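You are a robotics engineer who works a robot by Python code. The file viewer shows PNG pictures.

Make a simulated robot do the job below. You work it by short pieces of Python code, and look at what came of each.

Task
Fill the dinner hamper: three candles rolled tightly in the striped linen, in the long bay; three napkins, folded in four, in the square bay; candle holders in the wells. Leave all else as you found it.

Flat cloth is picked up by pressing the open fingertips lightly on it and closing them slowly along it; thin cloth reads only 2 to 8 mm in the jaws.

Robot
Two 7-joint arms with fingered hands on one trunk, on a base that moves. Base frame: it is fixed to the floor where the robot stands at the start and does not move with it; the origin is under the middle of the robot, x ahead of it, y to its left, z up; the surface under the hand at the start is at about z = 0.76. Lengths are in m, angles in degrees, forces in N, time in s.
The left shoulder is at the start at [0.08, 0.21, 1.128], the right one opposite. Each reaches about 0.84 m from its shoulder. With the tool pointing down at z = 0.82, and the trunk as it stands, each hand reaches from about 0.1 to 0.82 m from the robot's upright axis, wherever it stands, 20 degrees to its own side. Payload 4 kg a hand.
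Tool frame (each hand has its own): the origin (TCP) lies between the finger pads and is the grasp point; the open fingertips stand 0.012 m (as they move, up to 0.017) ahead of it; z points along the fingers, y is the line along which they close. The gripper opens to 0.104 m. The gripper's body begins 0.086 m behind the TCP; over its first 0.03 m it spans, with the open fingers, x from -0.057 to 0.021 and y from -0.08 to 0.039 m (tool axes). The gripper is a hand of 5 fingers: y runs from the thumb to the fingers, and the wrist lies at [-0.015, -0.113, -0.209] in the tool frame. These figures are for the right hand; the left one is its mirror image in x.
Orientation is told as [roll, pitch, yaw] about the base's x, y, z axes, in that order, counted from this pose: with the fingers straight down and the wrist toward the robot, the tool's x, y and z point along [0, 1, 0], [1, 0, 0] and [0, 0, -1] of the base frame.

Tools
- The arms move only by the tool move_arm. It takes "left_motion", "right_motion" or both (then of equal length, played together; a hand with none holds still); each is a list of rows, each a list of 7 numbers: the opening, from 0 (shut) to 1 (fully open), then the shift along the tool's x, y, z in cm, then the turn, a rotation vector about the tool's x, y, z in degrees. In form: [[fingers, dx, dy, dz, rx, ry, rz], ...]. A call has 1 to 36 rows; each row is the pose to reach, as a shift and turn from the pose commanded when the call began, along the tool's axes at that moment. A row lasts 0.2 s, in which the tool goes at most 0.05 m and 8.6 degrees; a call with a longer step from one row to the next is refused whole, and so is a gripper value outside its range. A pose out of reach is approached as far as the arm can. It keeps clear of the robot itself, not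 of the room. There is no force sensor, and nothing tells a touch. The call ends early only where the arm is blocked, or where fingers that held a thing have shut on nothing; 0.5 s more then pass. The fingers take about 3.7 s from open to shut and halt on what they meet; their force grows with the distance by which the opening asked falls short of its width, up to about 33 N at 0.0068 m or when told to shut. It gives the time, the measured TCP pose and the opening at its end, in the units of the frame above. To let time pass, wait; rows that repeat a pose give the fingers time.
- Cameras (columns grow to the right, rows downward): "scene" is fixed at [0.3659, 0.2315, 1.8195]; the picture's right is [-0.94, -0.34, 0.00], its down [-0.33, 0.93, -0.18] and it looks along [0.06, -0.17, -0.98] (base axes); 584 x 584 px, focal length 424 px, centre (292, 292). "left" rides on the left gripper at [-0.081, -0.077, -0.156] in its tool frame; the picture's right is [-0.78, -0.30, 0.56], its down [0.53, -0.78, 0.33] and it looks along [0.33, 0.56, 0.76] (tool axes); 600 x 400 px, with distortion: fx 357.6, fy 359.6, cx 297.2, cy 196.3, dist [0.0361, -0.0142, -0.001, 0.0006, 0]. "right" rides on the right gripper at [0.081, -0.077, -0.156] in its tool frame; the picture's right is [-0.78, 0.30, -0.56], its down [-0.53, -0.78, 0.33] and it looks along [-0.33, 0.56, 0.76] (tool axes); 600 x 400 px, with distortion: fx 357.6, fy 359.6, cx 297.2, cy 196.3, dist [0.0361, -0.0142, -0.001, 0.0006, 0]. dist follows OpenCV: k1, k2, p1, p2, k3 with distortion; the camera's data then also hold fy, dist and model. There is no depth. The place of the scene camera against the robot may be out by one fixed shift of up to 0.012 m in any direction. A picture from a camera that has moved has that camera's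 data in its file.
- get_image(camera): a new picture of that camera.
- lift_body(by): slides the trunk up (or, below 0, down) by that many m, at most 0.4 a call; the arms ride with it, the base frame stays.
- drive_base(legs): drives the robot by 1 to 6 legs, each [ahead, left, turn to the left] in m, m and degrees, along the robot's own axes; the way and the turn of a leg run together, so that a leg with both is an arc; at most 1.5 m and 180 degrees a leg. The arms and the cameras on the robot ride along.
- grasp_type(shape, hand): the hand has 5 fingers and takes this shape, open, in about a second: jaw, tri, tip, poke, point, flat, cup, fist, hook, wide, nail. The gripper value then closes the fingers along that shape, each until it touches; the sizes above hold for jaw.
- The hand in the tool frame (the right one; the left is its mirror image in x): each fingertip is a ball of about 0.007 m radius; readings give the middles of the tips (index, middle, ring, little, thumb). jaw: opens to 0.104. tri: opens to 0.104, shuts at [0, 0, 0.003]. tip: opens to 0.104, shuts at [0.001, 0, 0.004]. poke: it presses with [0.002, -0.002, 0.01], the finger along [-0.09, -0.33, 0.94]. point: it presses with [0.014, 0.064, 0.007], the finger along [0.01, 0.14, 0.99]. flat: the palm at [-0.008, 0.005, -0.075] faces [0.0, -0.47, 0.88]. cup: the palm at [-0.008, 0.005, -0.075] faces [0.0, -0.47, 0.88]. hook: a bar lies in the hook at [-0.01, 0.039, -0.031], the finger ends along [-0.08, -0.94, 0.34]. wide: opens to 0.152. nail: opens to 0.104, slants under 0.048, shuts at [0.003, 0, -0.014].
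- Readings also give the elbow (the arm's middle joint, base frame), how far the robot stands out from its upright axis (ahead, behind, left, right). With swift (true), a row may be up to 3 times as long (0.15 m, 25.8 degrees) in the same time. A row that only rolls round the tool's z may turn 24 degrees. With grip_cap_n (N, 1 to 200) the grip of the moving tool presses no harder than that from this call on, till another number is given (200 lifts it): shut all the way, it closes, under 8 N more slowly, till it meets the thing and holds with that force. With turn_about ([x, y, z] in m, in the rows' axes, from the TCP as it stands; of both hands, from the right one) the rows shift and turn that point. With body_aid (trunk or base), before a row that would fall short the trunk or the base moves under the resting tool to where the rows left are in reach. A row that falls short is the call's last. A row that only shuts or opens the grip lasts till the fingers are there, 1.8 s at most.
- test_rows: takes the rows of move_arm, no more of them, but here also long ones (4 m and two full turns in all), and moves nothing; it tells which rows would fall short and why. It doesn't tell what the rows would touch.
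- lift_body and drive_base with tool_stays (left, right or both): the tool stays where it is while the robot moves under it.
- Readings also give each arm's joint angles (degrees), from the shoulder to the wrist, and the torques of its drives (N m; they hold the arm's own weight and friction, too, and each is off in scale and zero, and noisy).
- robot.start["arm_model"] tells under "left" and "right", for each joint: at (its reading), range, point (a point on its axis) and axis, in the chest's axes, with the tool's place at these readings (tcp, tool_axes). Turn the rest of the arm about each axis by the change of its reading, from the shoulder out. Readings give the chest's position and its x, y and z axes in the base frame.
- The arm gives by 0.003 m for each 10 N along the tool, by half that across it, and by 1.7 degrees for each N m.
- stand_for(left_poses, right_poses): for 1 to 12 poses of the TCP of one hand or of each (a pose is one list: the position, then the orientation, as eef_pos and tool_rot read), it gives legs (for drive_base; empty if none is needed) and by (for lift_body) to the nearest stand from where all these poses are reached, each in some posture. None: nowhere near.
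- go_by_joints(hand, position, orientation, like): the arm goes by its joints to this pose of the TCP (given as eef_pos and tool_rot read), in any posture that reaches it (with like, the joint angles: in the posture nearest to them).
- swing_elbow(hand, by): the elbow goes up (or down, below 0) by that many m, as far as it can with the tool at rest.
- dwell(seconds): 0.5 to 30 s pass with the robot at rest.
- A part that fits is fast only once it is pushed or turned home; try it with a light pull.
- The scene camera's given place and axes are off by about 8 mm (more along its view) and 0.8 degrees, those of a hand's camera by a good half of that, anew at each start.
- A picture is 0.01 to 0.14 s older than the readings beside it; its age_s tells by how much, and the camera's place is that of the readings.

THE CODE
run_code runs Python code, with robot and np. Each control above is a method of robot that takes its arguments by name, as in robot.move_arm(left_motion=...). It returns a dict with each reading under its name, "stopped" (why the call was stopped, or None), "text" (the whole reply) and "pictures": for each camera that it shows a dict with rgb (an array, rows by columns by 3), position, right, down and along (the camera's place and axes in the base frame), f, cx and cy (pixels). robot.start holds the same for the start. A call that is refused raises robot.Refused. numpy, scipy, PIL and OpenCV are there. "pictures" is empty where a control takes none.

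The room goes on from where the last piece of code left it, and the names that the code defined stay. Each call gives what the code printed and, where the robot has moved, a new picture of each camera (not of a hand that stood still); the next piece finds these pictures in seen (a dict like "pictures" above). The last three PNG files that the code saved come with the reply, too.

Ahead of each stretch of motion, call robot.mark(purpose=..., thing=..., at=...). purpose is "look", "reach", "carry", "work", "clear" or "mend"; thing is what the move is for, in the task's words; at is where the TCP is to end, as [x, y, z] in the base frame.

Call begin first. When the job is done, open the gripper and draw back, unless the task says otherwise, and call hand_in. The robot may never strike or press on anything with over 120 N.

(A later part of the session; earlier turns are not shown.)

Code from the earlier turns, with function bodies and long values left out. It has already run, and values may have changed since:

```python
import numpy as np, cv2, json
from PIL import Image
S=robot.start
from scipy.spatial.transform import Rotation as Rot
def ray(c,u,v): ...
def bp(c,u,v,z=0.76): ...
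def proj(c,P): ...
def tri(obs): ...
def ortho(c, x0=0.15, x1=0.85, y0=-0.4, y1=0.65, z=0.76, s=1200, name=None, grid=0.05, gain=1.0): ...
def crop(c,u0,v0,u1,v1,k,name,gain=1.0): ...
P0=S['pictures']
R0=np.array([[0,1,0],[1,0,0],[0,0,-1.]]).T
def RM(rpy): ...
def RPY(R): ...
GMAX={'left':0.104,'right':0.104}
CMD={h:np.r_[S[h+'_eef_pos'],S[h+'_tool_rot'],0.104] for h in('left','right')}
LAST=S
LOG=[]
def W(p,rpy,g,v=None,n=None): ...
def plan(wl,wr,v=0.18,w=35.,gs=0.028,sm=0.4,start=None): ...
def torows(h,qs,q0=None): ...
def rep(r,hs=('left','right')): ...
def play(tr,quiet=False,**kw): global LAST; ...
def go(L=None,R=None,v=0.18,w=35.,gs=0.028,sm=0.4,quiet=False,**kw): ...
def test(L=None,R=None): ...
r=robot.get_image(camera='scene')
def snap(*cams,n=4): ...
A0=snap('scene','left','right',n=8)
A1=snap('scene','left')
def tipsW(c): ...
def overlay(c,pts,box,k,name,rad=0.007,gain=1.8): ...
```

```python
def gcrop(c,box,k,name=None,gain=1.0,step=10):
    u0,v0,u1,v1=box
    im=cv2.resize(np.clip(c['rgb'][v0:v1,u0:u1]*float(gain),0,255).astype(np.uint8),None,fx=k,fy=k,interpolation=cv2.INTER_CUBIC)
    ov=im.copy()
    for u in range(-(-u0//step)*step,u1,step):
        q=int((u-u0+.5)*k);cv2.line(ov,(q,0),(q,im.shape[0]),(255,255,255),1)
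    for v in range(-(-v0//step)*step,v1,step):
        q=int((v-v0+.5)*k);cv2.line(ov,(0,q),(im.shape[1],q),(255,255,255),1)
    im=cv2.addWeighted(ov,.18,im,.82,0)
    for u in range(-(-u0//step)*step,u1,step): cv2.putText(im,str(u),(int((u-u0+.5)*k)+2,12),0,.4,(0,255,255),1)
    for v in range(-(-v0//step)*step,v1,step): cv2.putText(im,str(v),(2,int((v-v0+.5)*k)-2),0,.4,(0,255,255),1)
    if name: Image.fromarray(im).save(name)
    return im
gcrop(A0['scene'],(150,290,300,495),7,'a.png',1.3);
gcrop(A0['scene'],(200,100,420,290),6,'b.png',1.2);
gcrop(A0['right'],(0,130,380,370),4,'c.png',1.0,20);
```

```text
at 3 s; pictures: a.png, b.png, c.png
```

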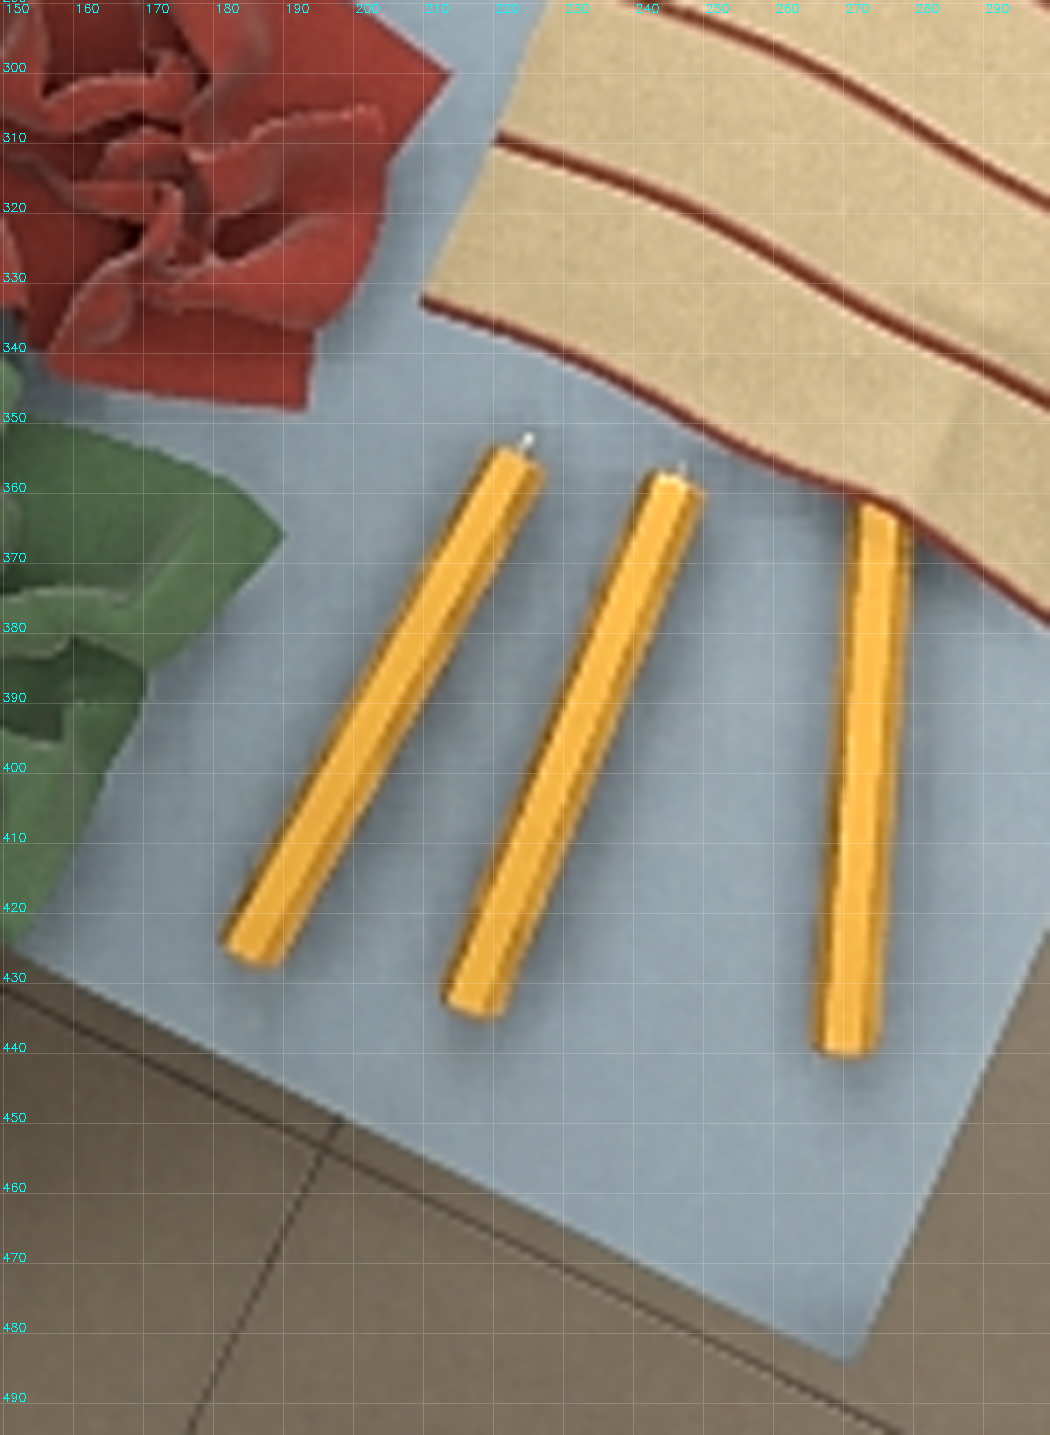

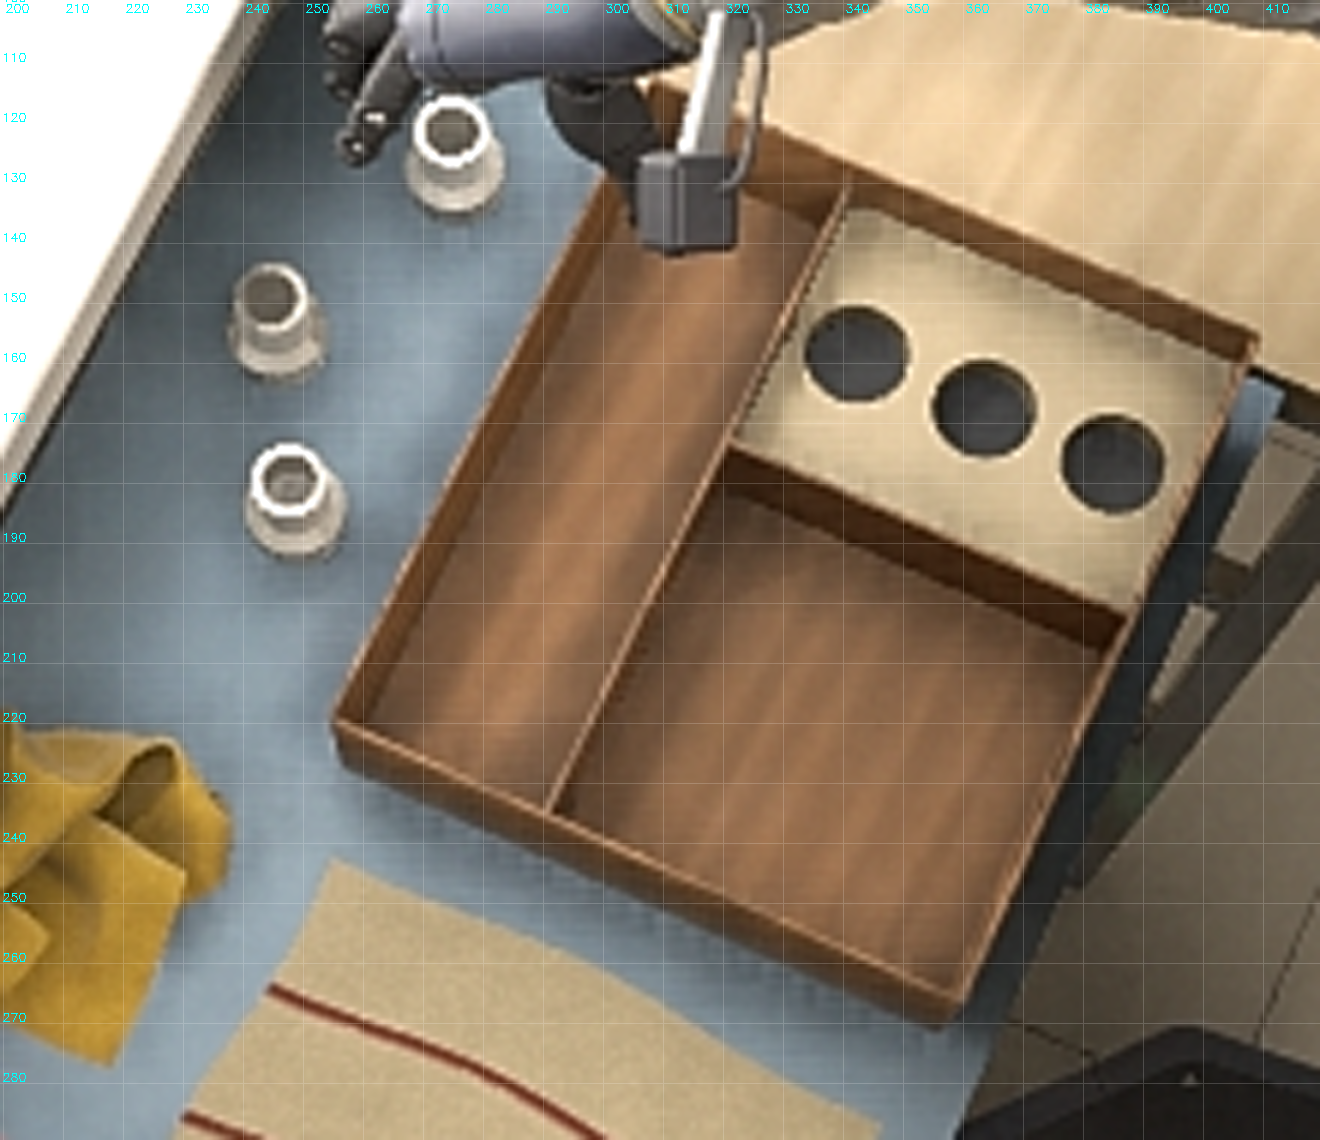

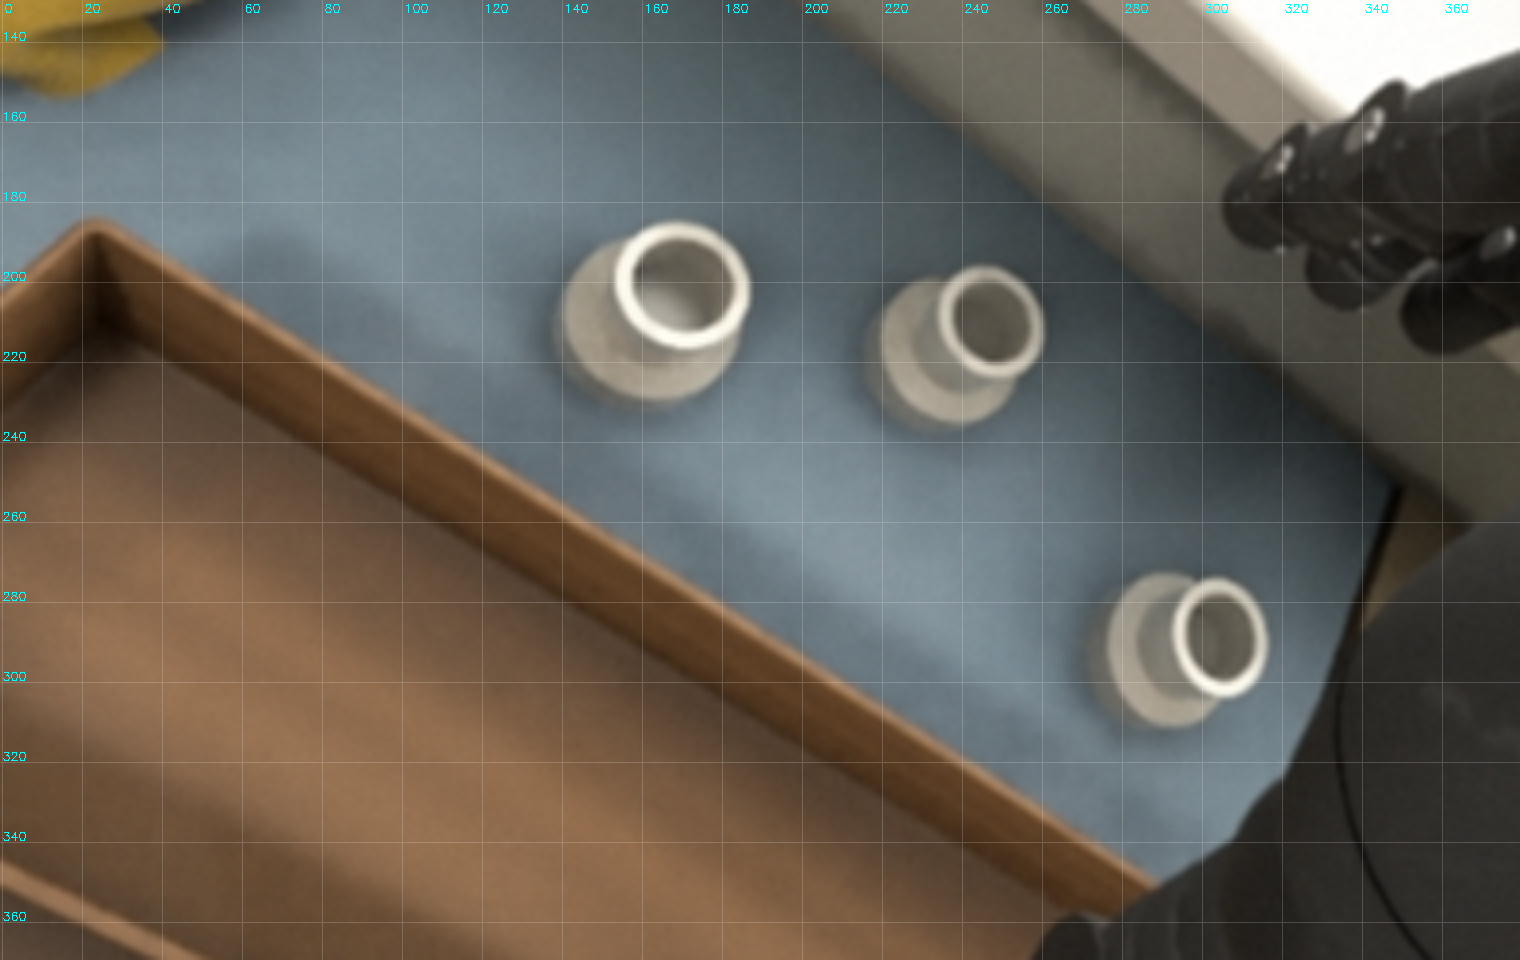

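```python
from scipy.optimize import least_squares
CAL={k:np.zeros(6) for k in('scene','left','right')}
def cor(c,name,x=None):
    x=CAL[name] if x is None else x
    B=np.array([c['right'],c['down'],c['along']]).T
    U,_,Vt=np.linalg.svd(B);B=U@Vt
    d=dict(c);d['position']=np.array(c['position'])+B@x[:3]
    B2=B@Rot.from_rotvec(x[3:]).as_matrix()
    d['right'],d['down'],d['along']=B2.T
    return d
def px(X,Y,o,k): return (o[0]+X/k-.5,o[1]+Y/k-.5)
sa=lambda X,Y:(A0['scene'],'scene')+px(X,Y,(150,290),7)
sb=lambda X,Y:(A0['scene'],'scene')+px(X,Y,(200,100),6)
l1=lambda X,Y:(A1['left'],'left')+px(X,Y,(0,0),2)
r0=lambda X,Y:(A0['right'],'right')+px(X,Y,(0,130),4)
l0=lambda u,v:(A0['left'],'left',u,v)
# name:(observations, height above the table or None, sigma)
PTS={'linFL':([sa(419,305),l1(884,214)],0.002,0.002),'redNL':([sa(306,411),l1(738,266)],0.002,0.002),
'grn':([sa(286,536),l1(661,356)],None,0),'w3':([sa(530,434),l1(908,377)],0.010,0.001),'w2':([sa(684,462),l1(1087,506)],0.010,0.001),
'st2':([sa(496,138),l1(1079,73)],0.002,0.002),'red2':([sa(454,72),l1(1073,3)],0.002,0.002),'tabNL':([sa(853,1367),l0(540,389.5)],0,0.0005),
'b3':([sa(249,957),l0(427.5,101)],0.02,0.001),'b2':([sa(473,1011),l0(484.2,151.7)],0.02,0.001),
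'h1':([sb(289,479),r0(682,285)],None,0),'h2':([sb(271,297),r0(992,322)],None,0),'h3':([sb(451,131),r0(1220,638)],None,0),'hamFL':([sb(337,720),r0(96,225)],None,0)}
FIX=[]
for i,(X,Y) in enumerate([(431,210),(353,273),(257,315)]): FIX.append((A0['left'],'left')+px(X,Y,(170,120),4)+(tipsW(A0['left'])[i],1.5))
for i,(X,Y) in enumerate([(466,245),(548,308),(643,351)]): FIX.append((A0['right'],'right')+px(X,Y,(200,120),4)+(tipsW(A0['right'])[i],1.5))
FIX.append(sb(357,146)+(tipsW(A0['right'])[0],0.8))
ZT_PRIOR=[0.76,0.01]
def BA():
    names=list(PTS);x0=np.r_[np.zeros(18),0.76,np.concatenate([tri([(o[0],o[2],o[3]) for o in PTS[n][0]])[0] for n in names])]
    ks=['scene','left','right']
    def f(x,pr=False):
        C={k:x[6*i:6*i+6] for i,k in enumerate(ks)};r=[]
        r+=list(C['scene'][:3]/np.array([.008,.008,.012]))+list(C['scene'][3:]/np.radians(.6))
        for k in ks[1:]: r+=list(C[k][:3]/.003)+list(C[k][3:]/np.radians(.35))
        r.append((x[18]-ZT_PRIOR[0])/ZT_PRIOR[1])
        for i,n in enumerate(names):
            P=x[19+3*i:22+3*i];obs,hh,sg=PTS[n];e=[]
            for c,k,u,v in obs:
                d=proj(cor(c,k,C[k]),P)-[u,v];e.append(d);r+=list(d/(0.4 if k=='scene' else 1.2))
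            if hh is not None: r.append((P[2]-x[18]-hh)/sg)
            if pr: print(n,P,np.round(np.concatenate(e),1))
        for c,k,u,v,P,sg in FIX:
            d=proj(cor(c,k,C[k]),P)-[u,v];r+=list(d/sg)
            if pr: print('fix',k,np.round(d,1))
        return np.array(r)
    s=least_squares(f,x0,x_scale=0.01);f(s.x,True)
    for i,k in enumerate(ks): CAL[k]=s.x[6*i:6*i+6];print(k,CAL[k][:3]*1000,np.degrees(CAL[k][3:]))
    cov=np.linalg.inv(s.jac.T@s.jac);print('ZT',s.x[18],'+-',np.sqrt(cov[18,18]),'cost',s.cost)
    return s.x[18]
ZT=BA()
```

```text
linFL [0.5767 0.2288 0.7614] [-0.1  0.1  0.3 -0. ]
redNL [0.6    0.2767 0.7609] [ 0.1 -0.1 -0.3 -0. ]
grn [0.5904 0.3197 0.7604] [-0.   0.   0.1 -0.1]
w3 [0.5212 0.2574 0.7691] [ 0.1  0.2 -0.1 -0.5]
w2 [0.4668 0.2467 0.7693] [ 0.4 -0.3 -0.8  0.1]
st2 [0.5728 0.1633 0.7614] [ 0.1 -0.1 -0.1  0. ]
red2 [0.596  0.1467 0.7602] [-0.   0.2  0.1 -0.4]
tabNL [0.307  0.5095 0.7593] [ 0.1 -0.1 -0.4  0.1]
b3 [0.5454 0.452  0.7794] [-0.2  0.   0.6  0.3]
b2 [0.4686 0.4427 0.7795] [-0.4  0.   1.   0.7]
h1 [ 0.6201 -0.1647  0.8091] [ 0.1  0.2  0.7 -0.4]
h2 [ 0.6572 -0.2393  0.8094] [ 0.   0.1  0.2 -0. ]
h3 [ 0.6134 -0.3416  0.8039] [ 0. -0. -0. -0.]
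hamFL [ 0.5612 -0.0681  0.8251] [-0.2 -0.1 -0.3  0.4]
fix left [0.8 1.2]
fix left [-1.  -0.8]
fix left [0.7 0.1]
fix right [ 1.7 -0.5]
fix right [-0.7 -0.8]
fix right [-1.8  0.8]
fix scene [-0.4 -0.5]
scene [ 0.0454  0.9373 -1.336 ] [-0.6953  0.4051 -0.4113]
left [1.1579 2.1957 2.5862] [-0.0205  0.3814  0.406 ]
right [-0.8703 -2.5228  1.3158] [ 0.1836  0.0271 -0.0448]
ZT 0.759260729779204 +- 0.0027157775745573847 cost 10.763021123874221
at 3 s; pictures: none, as the robot has not moved
```

```python
def C(o,k): return cor(o[k],k)
go(L=[W([0.501,0.347,0.80],[0,0,-4],0.104,v=0.1),W([0.501,0.347,0.7785],[0,0,-4],0.104,v=0.06)])
print(LAST['left_fingertips'])
go(L=[W([0.501,0.347,0.7785],[0,0,-4],0.028)],gs=0.026,grip_cap_n=10)
print(LAST['left_fingertips'])
A2=snap('scene','left')
Image.fromarray(A2['left']['rgb']).resize((1200,800),Image.BICUBIC).save('a.png')
```

```text
left pos [0.5    0.3462 0.7792] rot [-0.1, -0.2, -4.1] gap 0.1035 err mm [-1.  -0.8  0.7] 
   J [69.3, 29.8, -56.0, 96.2, 33.3, -75.0, -10.5] T [-0.52, 6.23, 3.09, 7.06, 0.16, 0.84, -0.14]
t 4.5 stopped None
[[-0.0064, 0.0569, 0.003], [0.0114, 0.0593, 0.0041], [0.0272, 0.0595, 0.0003], [0.0429, 0.0573, -0.0194], [0.0001, -0.0592, 0.0024]]
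left pos [0.5    0.3463 0.7802] rot [-0.1, -0.2, -4.2] gap 0.0382 err mm [-1.  -0.7  1.7] 
   J [69.3, 29.9, -56.0, 96.3, 33.3, -75.1, -10.4] T [-0.55, 6.31, 2.8, 6.56, 0.22, 0.56, 0.01]
t 25.5 stopped None
[[-0.0059, 0.0262, 0.0047], [0.0103, 0.0283, 0.0038], [0.0279, 0.0262, 0.0003], [0.0428, 0.0244, -0.0119], [0.0005, -0.0249, 0.0016]]
at 26 s; pictures: scene, left, a.png
```

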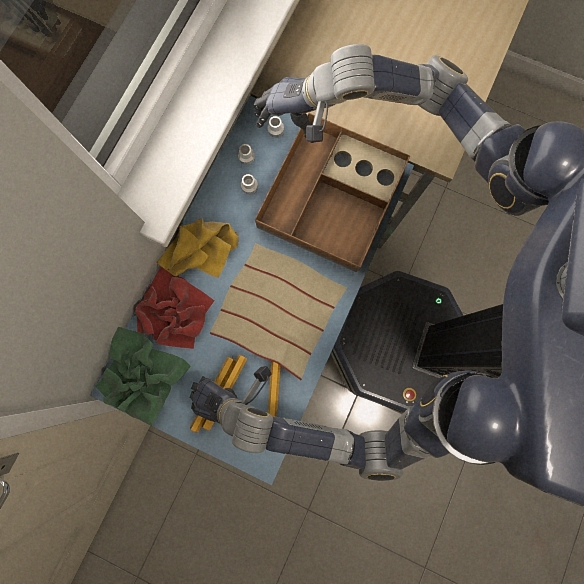

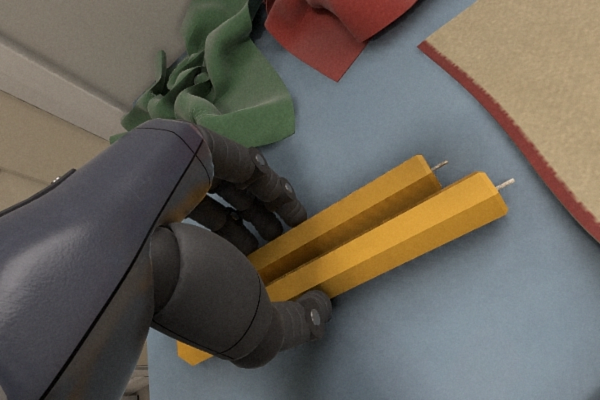

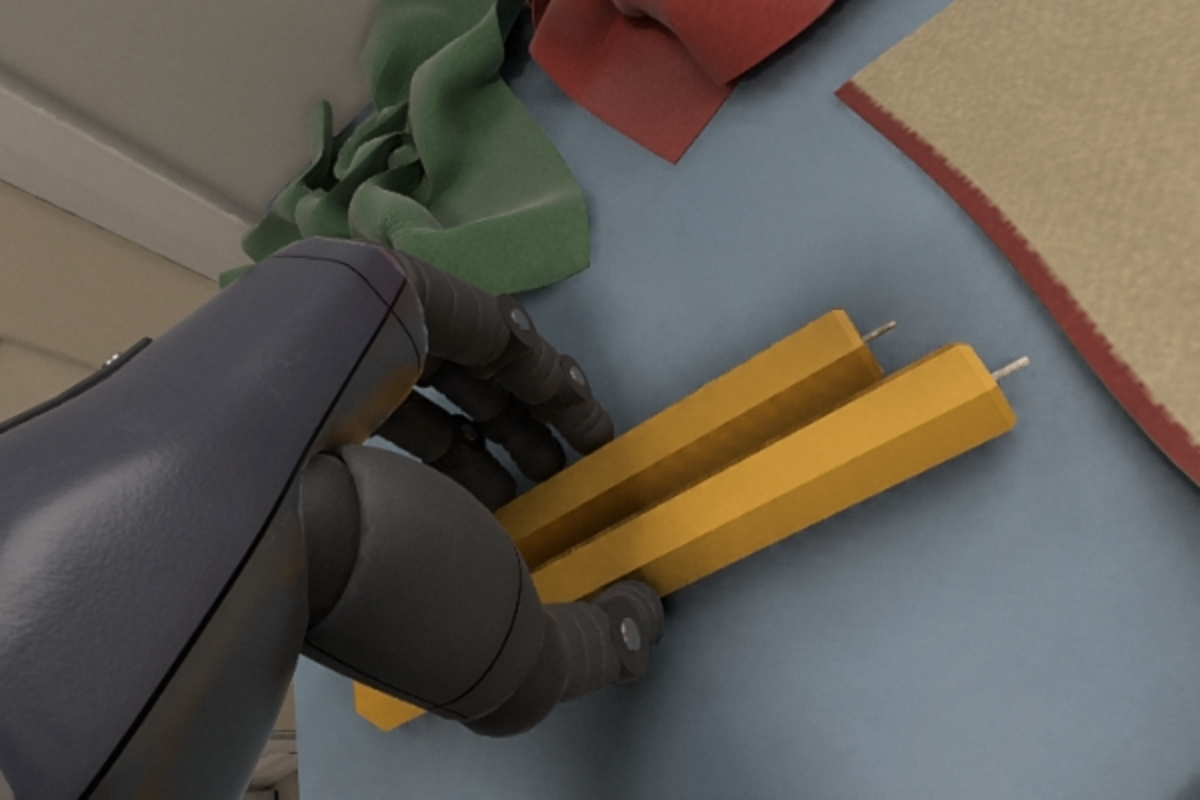

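```python
l2=lambda X,Y:(A2['left'],'left')+px(X,Y,(0,0),2)
PTS['linFL'][0].append(l2(835,94));PTS['redNL'][0].append(l2(676,164));PTS['grn'][0].append(l2(589,266))
ZT=BA()
c=C(A2,'left')
print(bp(c,*px(894,324,(0,0),2),0.77),bp(c,*px(1027,361,(0,0),2),0.77))
ortho(c,0.4,0.62,0.2,0.48,z=0.775,s=4000,name='a.png',grid=0.01,gain=1.4);
print(tipsW(A2['left']))
```

```text
linFL [0.5769 0.2289 0.7612] [-0.2  0.2 -0.1  0.1  0.5 -0.2]
redNL [0.6002 0.2765 0.7606] [ 0.1 -0.1 -0.  -0.1 -0.3  0.1]
grn [0.5903 0.3194 0.7609] [ 0.  -0.   0.1 -0.5 -0.2  0.5]
w3 [0.5213 0.2574 0.7689] [ 0.1  0.2 -0.1 -0.5]
w2 [0.4669 0.2466 0.7691] [ 0.4 -0.3 -0.8  0.1]
st2 [0.5729 0.1633 0.7612] [ 0.  -0.1 -0.1  0.1]
red2 [0.5961 0.1467 0.76  ] [-0.   0.2  0.1 -0.4]
tabNL [0.3071 0.5095 0.7591] [ 0.1 -0.1 -0.4  0. ]
b3 [0.5456 0.4519 0.7792] [-0.2  0.   0.7  0.4]
b2 [0.4687 0.4427 0.7793] [-0.4  0.   1.   0.7]
h1 [ 0.6201 -0.1648  0.8092] [ 0.1  0.2  0.7 -0.4]
h2 [ 0.6572 -0.2393  0.8095] [ 0.   0.1  0.2 -0. ]
h3 [ 0.6134 -0.3415  0.804 ] [ 0. -0. -0. -0.]
hamFL [ 0.5613 -0.0681  0.8251] [-0.2 -0.1 -0.3  0.4]
fix left [0.8 1.2]
fix left [-1.  -0.8]
fix left [0.8 0. ]
fix right [ 1.7 -0.5]
fix right [-0.7 -0.8]
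fix right [-1.8  0.8]
fix scene [-0.4 -0.4]
scene [-0.0192  0.8873 -1.2183] [-0.6954  0.4054 -0.4029]
left [1.2161 2.2803 2.5819] [0.0016 0.3663 0.3972]
right [-0.8753 -2.5239  1.3506] [ 0.1841  0.0299 -0.0424]
ZT 0.7590795497134034 +- 0.0024826373845766845 cost 11.212033261605557
[0.5005 0.2592 0.77  ] [0.4758 0.2448 0.77  ]
[[0.5257 0.3385 0.7756]
 [0.529  0.3545 0.7765]
 [0.5282 0.3722 0.7799]
 [0.5274 0.3872 0.7921]
 [0.4752 0.3486 0.7785]]
at 26 s; pictures: a.png
```

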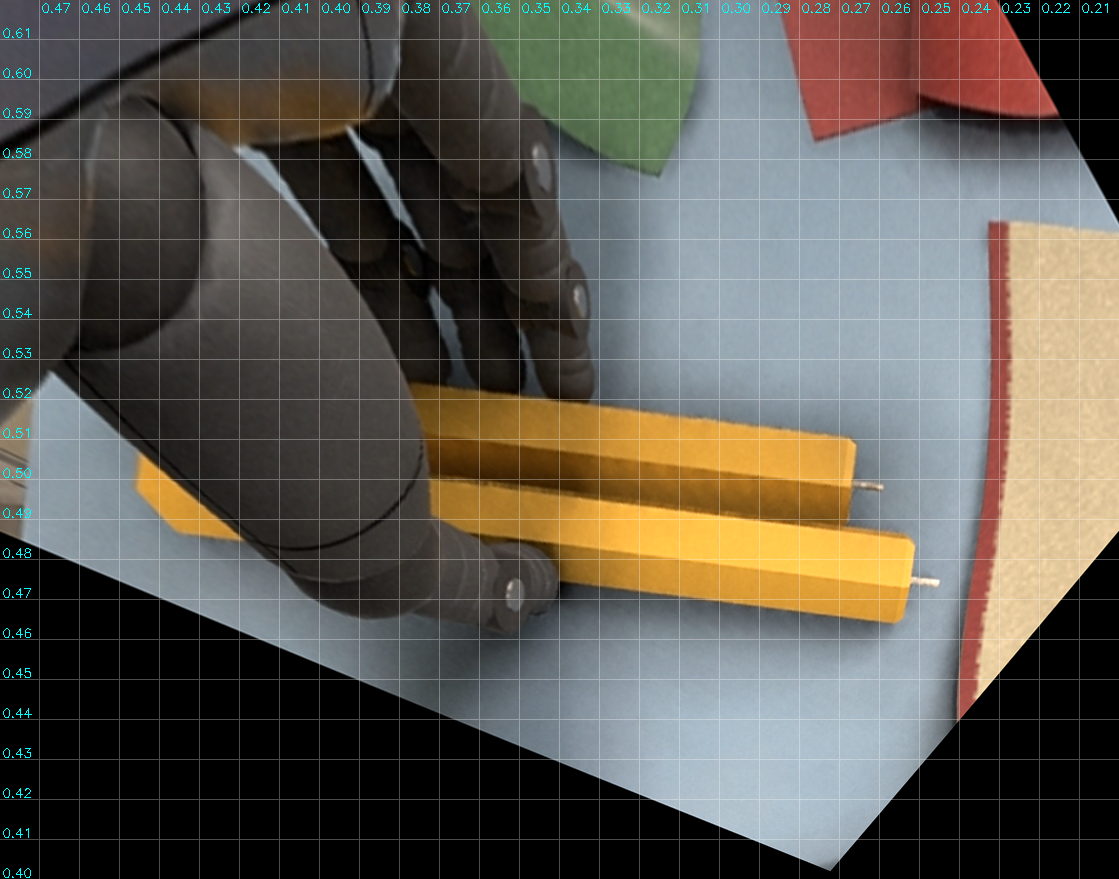

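```python
def grip(L=None,R=None,n=1,**kw):
    tr={}
    for h,g in(('left',L),('right',R)):
        if g is not None:
            q=CMD[h].copy();q[6]=g;tr[h]=np.array([q]*n)
    r=play(tr,**kw)
    for h in tr: print(h,'tips',r[h+'_fingertips'])
    return r
robot.mark(purpose='mend',thing='two candles',at=[0.502,0.347,0.7705])
CMD['left'][6]=0.04
go(L=[W([0.5015,0.347,0.7785],[0,-1,-5],0.053,n=2),W([0.502,0.347,0.7703],[0,-3,-6],0.053,v=0.03)],grip_cap_n=200)
print(LAST['left_fingertips'])
grip(L=0.03,grip_cap_n=12)
A3=snap('left')
Image.fromarray(A3['left']['rgb']).resize((1200,800),Image.BICUBIC).save('a.png')
print(tipsW(A3['left']))
```

```text
left pos [0.5009 0.3465 0.7737] rot [0.3, -2.8, -6.0] gap 0.0517 err mm [-1.1 -0.5  3.4] 
   J [72.4, 28.1, -58.0, 96.1, 34.8, -71.2, -14.6] T [-0.18, 5.79, 2.17, 5.88, 0.17, 0.58, -0.2]
t 27.3 stopped None
[[-0.0068, 0.0334, 0.004], [0.011, 0.0332, 0.0038], [0.0276, 0.0337, -0.0003], [0.0421, 0.0363, -0.0123], [0.0011, -0.0334, 0.0031]]
left pos [0.501  0.3466 0.7733] rot [0.3, -2.9, -6.1] gap 0.0408 err mm [-1.  -0.4  3. ] 
   J [72.4, 28.0, -58.0, 96.1, 34.8, -71.1, -14.7] T [-0.6, 5.38, 2.29, 6.0, 0.09, 0.5, -0.1]
t 32.4 stopped None
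left tips [[-0.0068, 0.0269, 0.004], [0.0109, 0.0281, 0.0039], [0.0279, 0.0258, -0.0002], [0.0418, 0.0249, -0.0121], [-0.0002, -0.027, 0.0029]]
[[0.5272 0.337  0.7706]
 [0.5303 0.3545 0.7709]
 [0.5296 0.3716 0.775 ]
 [0.5295 0.3855 0.7869]
 [0.4743 0.3493 0.769 ]]
at 33 s; pictures: scene, left, a.png
```

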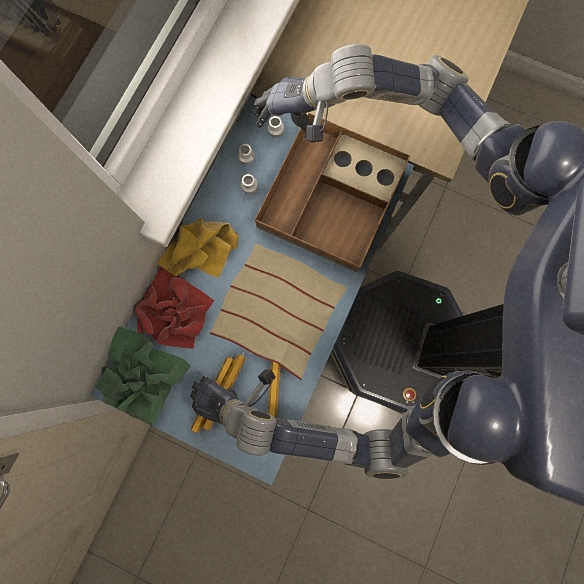

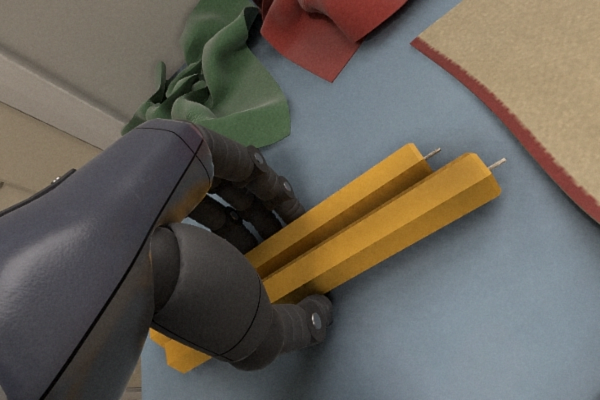

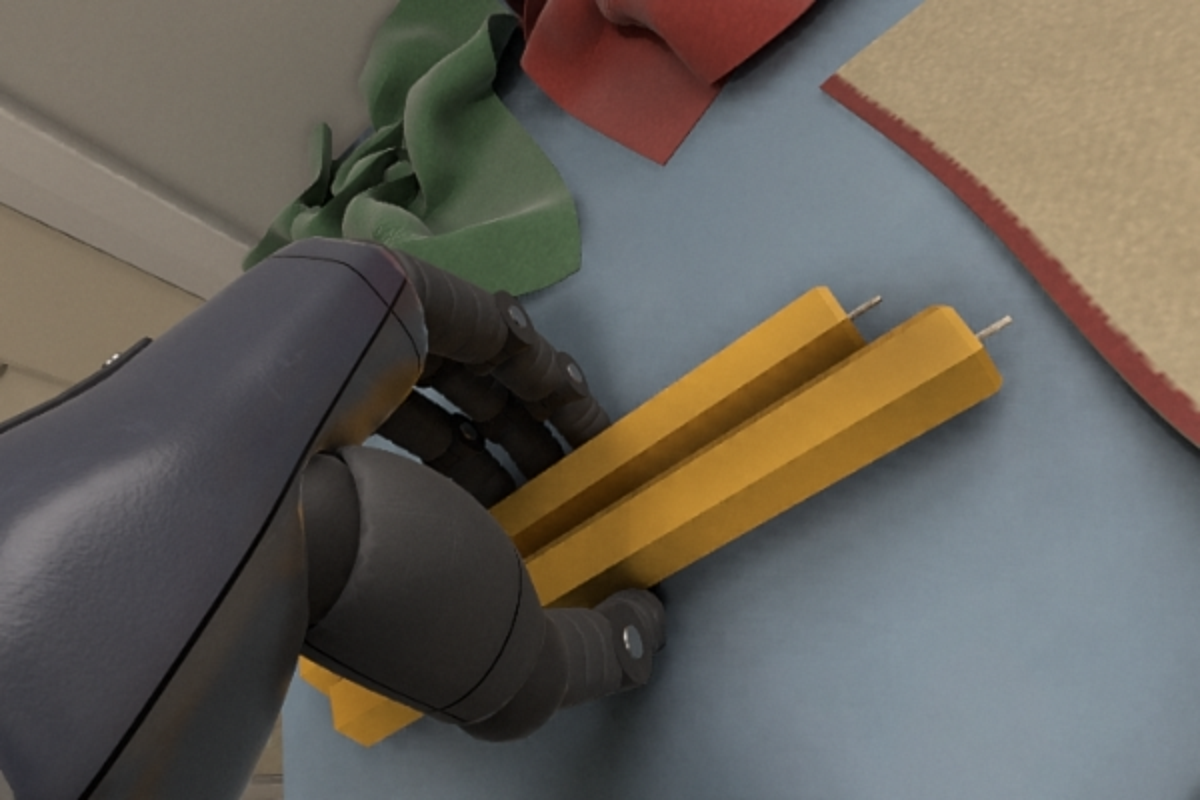

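```python
ZT_PRIOR=[0.7615,0.0007]
import io,contextlib
with contextlib.redirect_stdout(io.StringIO()): ZT=BA()
print(ZT,CAL)
robot.mark(purpose='carry',thing='two candles',at=[0.405,0.12,0.777])
go(L=[W([0.502,0.347,0.80],[0,-3,-6],0.03,v=0.04)])
A4=snap('left','scene')
print(LAST['left_fingertips'])
Image.fromarray(A4['left']['rgb']).resize((1200,800),Image.BICUBIC).save('a.png')
ortho(C(A0,'scene'),0.27,0.62,-0.1,0.46,z=0.763,s=2500,name='b.png',grid=0.02,gain=1.2);
```

```text
0.7613273740235922 {'scene': array([-0.0007,  0.0005, -0.0011, -0.0124,  0.0084, -0.0079]), 'left': array([0.001 , 0.0023, 0.0013, 0.0003, 0.0077, 0.0054]), 'right': array([-0.0009, -0.0025,  0.001 ,  0.003 ,  0.0003, -0.0014])}
left pos [0.5011 0.3464 0.8012] rot [0.3, -2.8, -6.1] gap 0.0289 err mm [-0.9 -0.6  1.2] 
   J [70.8, 31.1, -56.1, 98.7, 36.2, -75.3, -11.9] T [-0.58, 6.82, 3.29, 7.25, 0.22, 0.87, -0.09]
t 34.2 stopped None
[[-0.0063, 0.0209, 0.004], [0.0107, 0.0226, 0.0038], [0.0285, 0.0233, 0.0005], [0.0418, 0.0249, -0.0121], [-0.0008, -0.0211, 0.0033]]
at 34 s; pictures: scene, left, a.png, b.png
```

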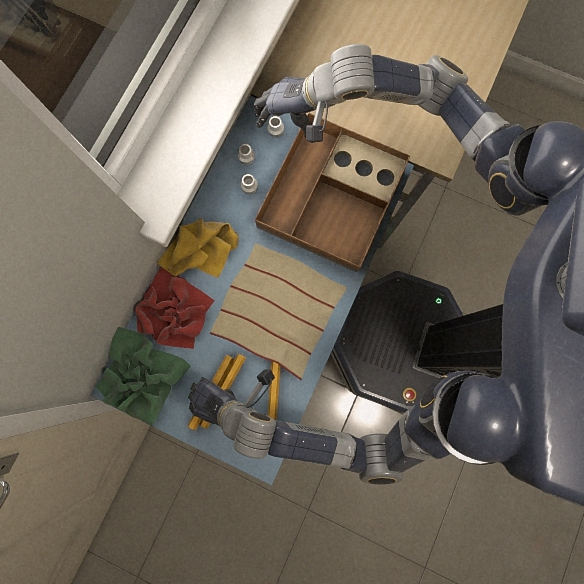

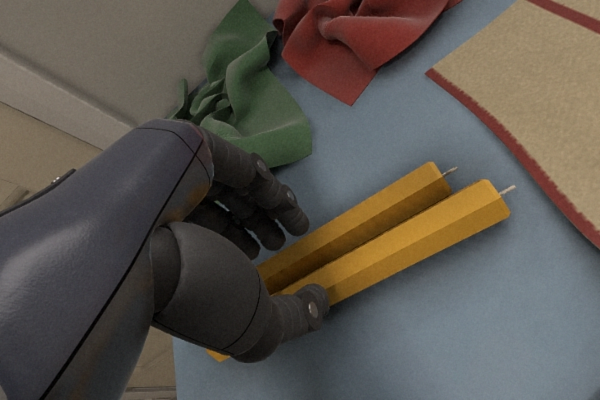

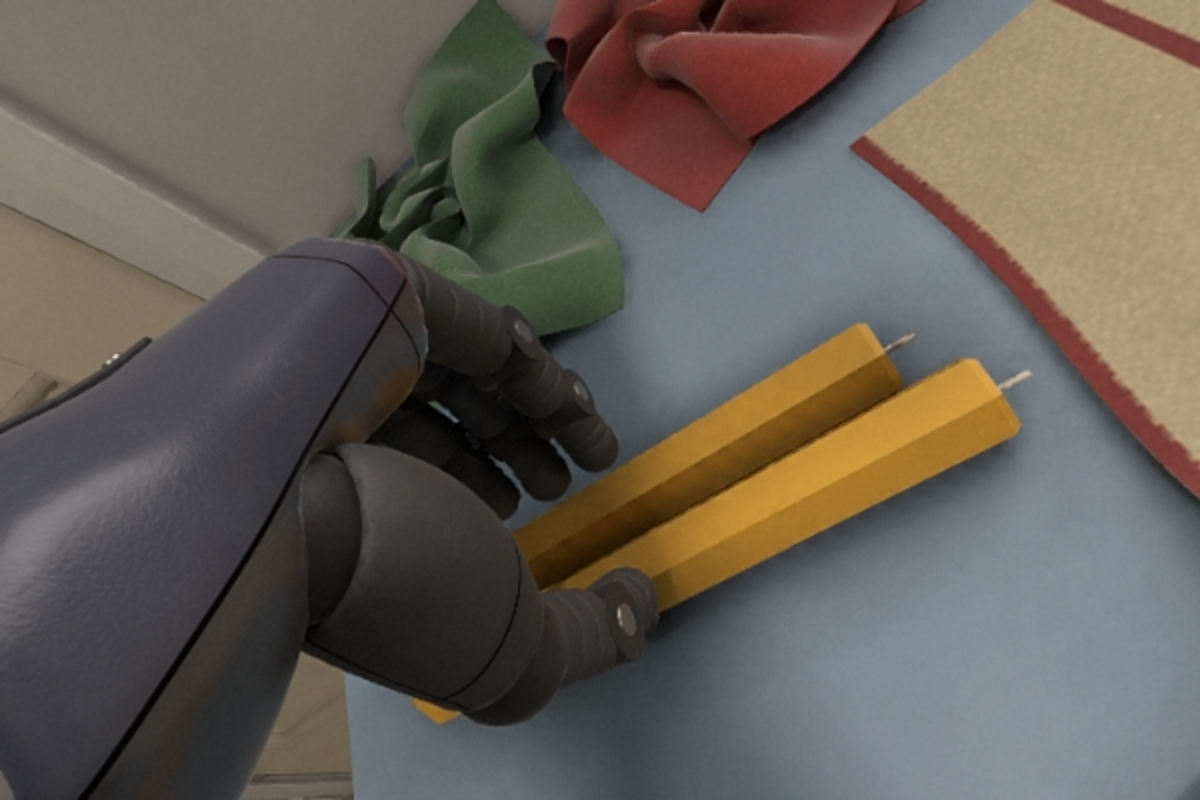

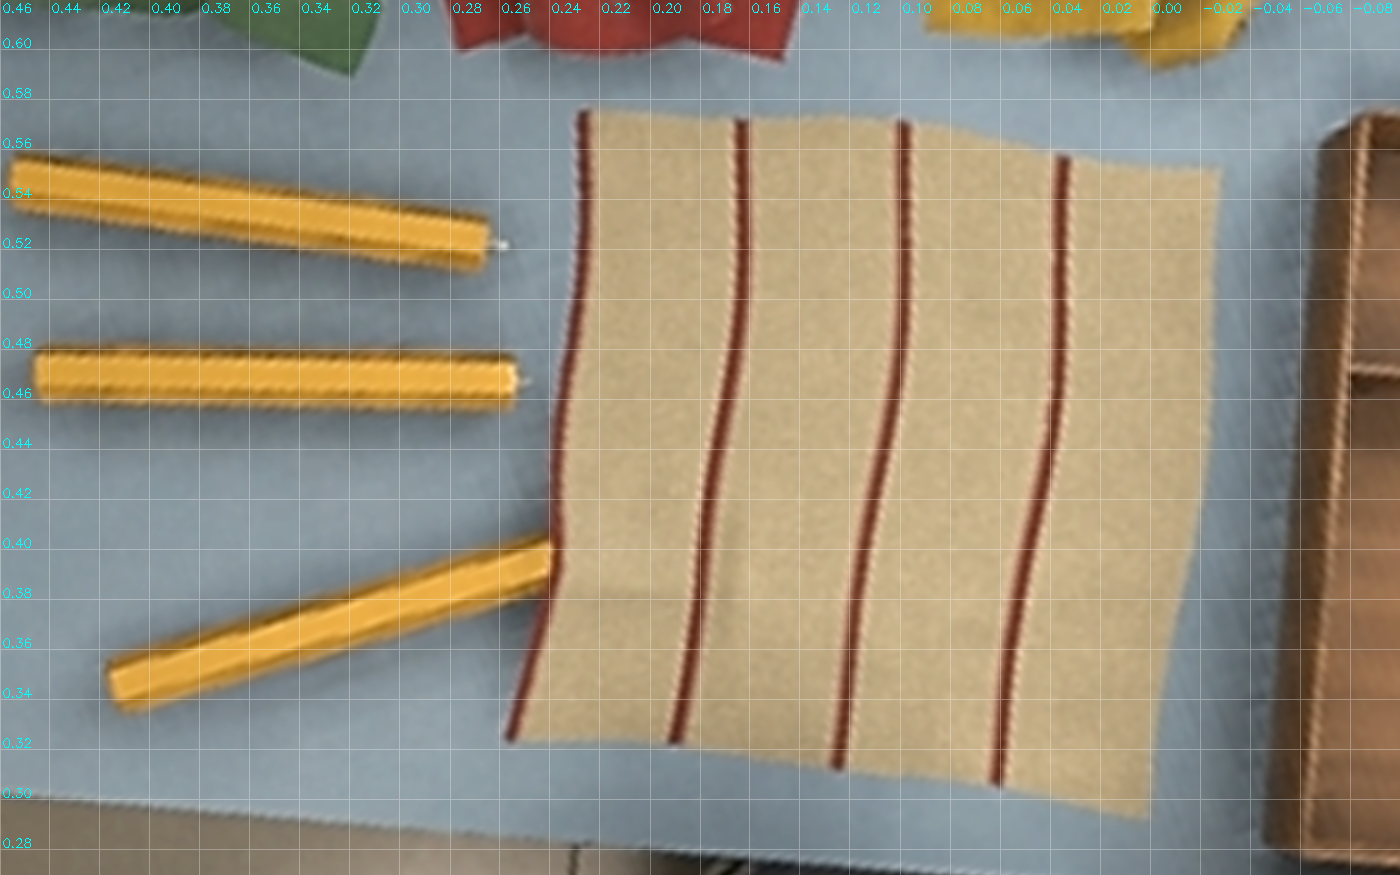

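```python
c=C(A4,'left')
for z in (0.7715,): print(bp(c,*px(913,336,(0,0),2),z),bp(c,*px(1030,374,(0,0),2),z))
ortho(c,0.43,0.58,0.22,0.48,z=0.7815,s=5000,name='a.png',grid=0.01,gain=1.4);
ortho(C(A4,'scene'),0.3,0.58,0.2,0.48,z=0.7715,s=4000,name='b.png',grid=0.01,gain=1.2);
test(L=[W([0.49,0.347,0.772],[0,0,-6],0.045),W([0.396,0.114,0.775],[0,0,-6],0.02),W([0.42,0.111,0.78],[0,30,-6],0.02)])
```

```text
[0.504  0.2557 0.7715] [0.4784 0.2435 0.7715]
every row is in reach
left fingertips at the last pose, as now bent (base frame): [[0.435, 0.103, 0.766], [0.437, 0.12, 0.766], [0.441, 0.136, 0.768], [0.451, 0.149, 0.778], [0.4, 0.112, 0.788]]
at 34 s; pictures: scene, a.png, b.png
```

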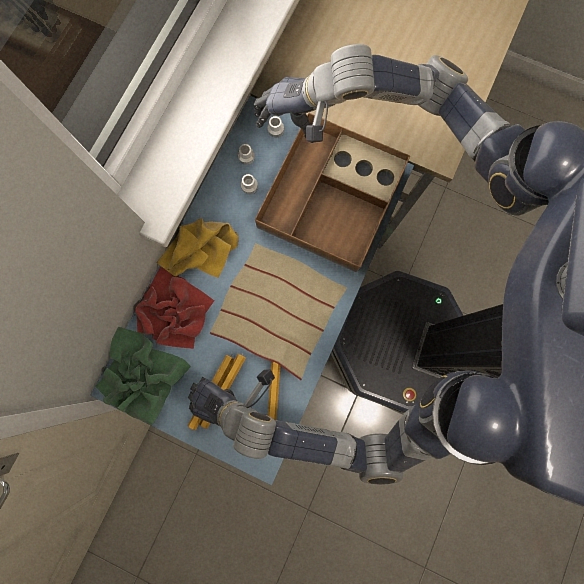

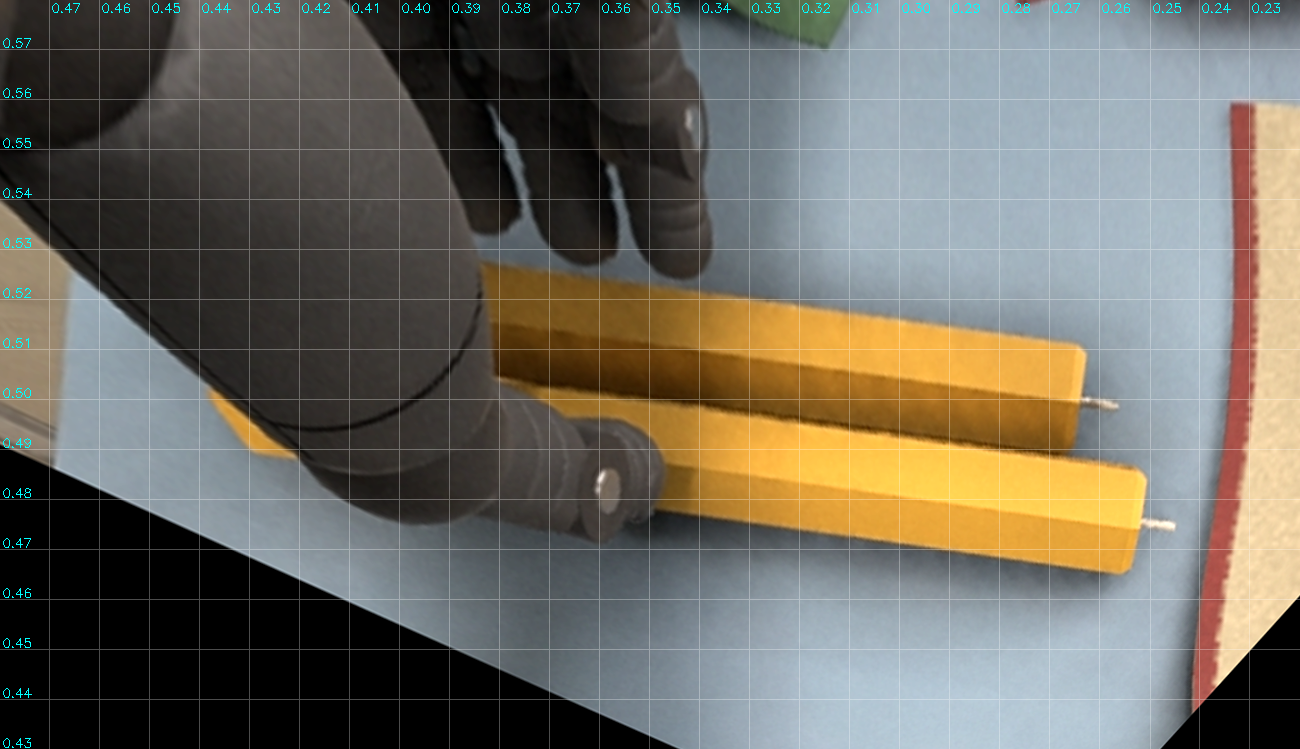

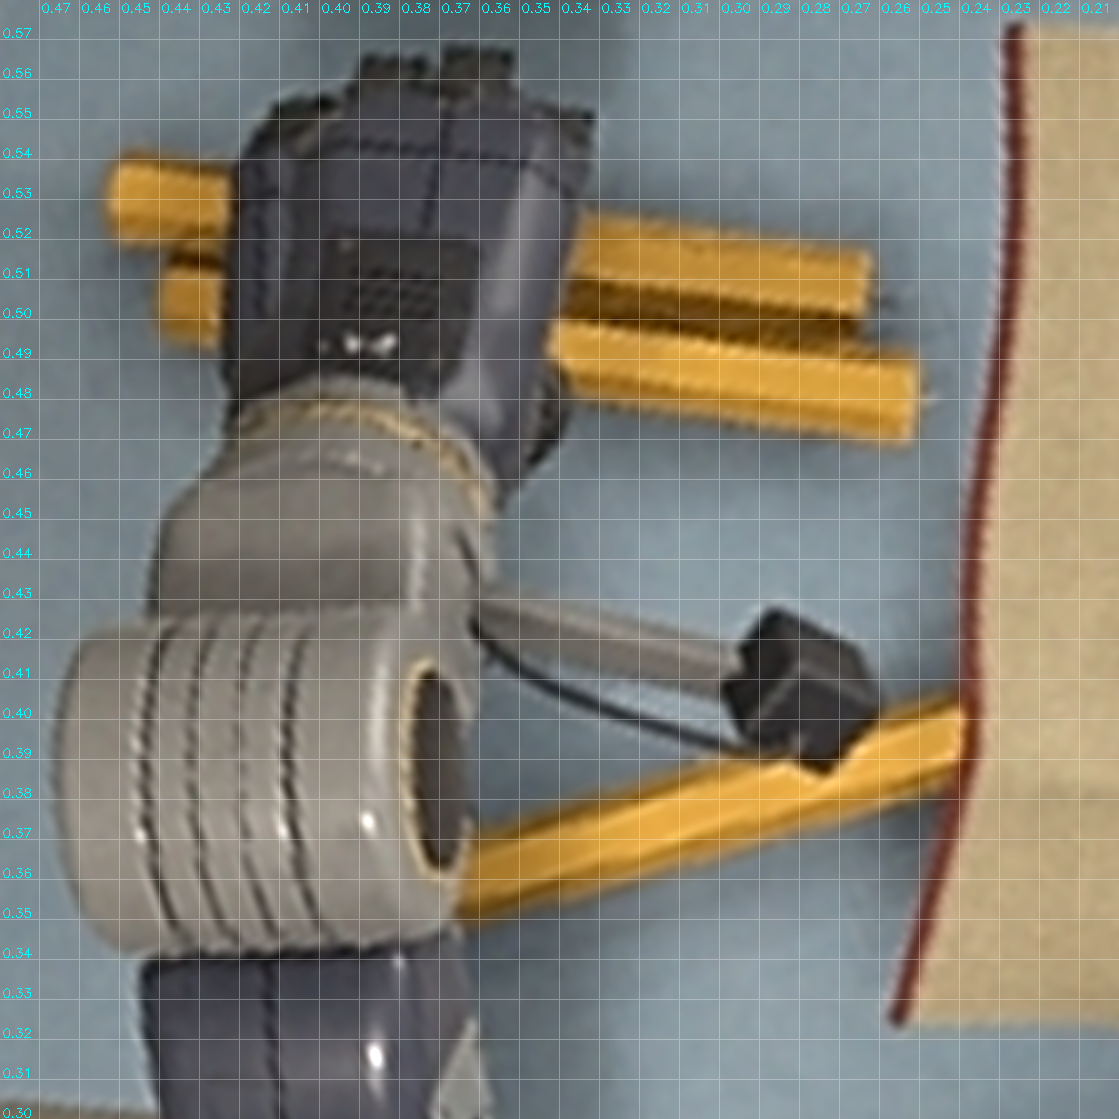

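```python
robot.mark(purpose='mend',thing='first candle',at=[0.455,0.348,0.791])
go(L=[W([0.4745,0.347,0.803],[0,0,-7],0.045),W([0.4745,0.347,0.7895],[0,0,-7],0.045,v=0.04),W([0.4505,0.35,0.7895],[0,0,-7],0.045,v=0.03)],sm=0.2,grip_cap_n=200)
A5=snap('left')
c=C(A5,'left');print(tipsW(A5['left']))
ortho(c,0.40,0.58,0.22,0.48,z=0.7815,s=4000,name='a.png',grid=0.01,gain=1.4);
```

```text
left pos [0.4496 0.3493 0.7907] rot [0.2, 0.0, -6.8] gap 0.045 err mm [-0.9 -0.7  1.2] 
   J [79.9, 23.7, -57.8, 105.5, 34.7, -81.7, -18.7] T [-0.83, 5.5, 2.32, 6.34, 0.31, 0.58, -0.09]
t 36.9 stopped None
[[0.4787 0.3398 0.7865]
 [0.4804 0.3565 0.7867]
 [0.4832 0.3735 0.79  ]
 [0.4861 0.3866 0.803 ]
 [0.4194 0.3531 0.7884]]
at 37 s; pictures: scene, left, a.png
```

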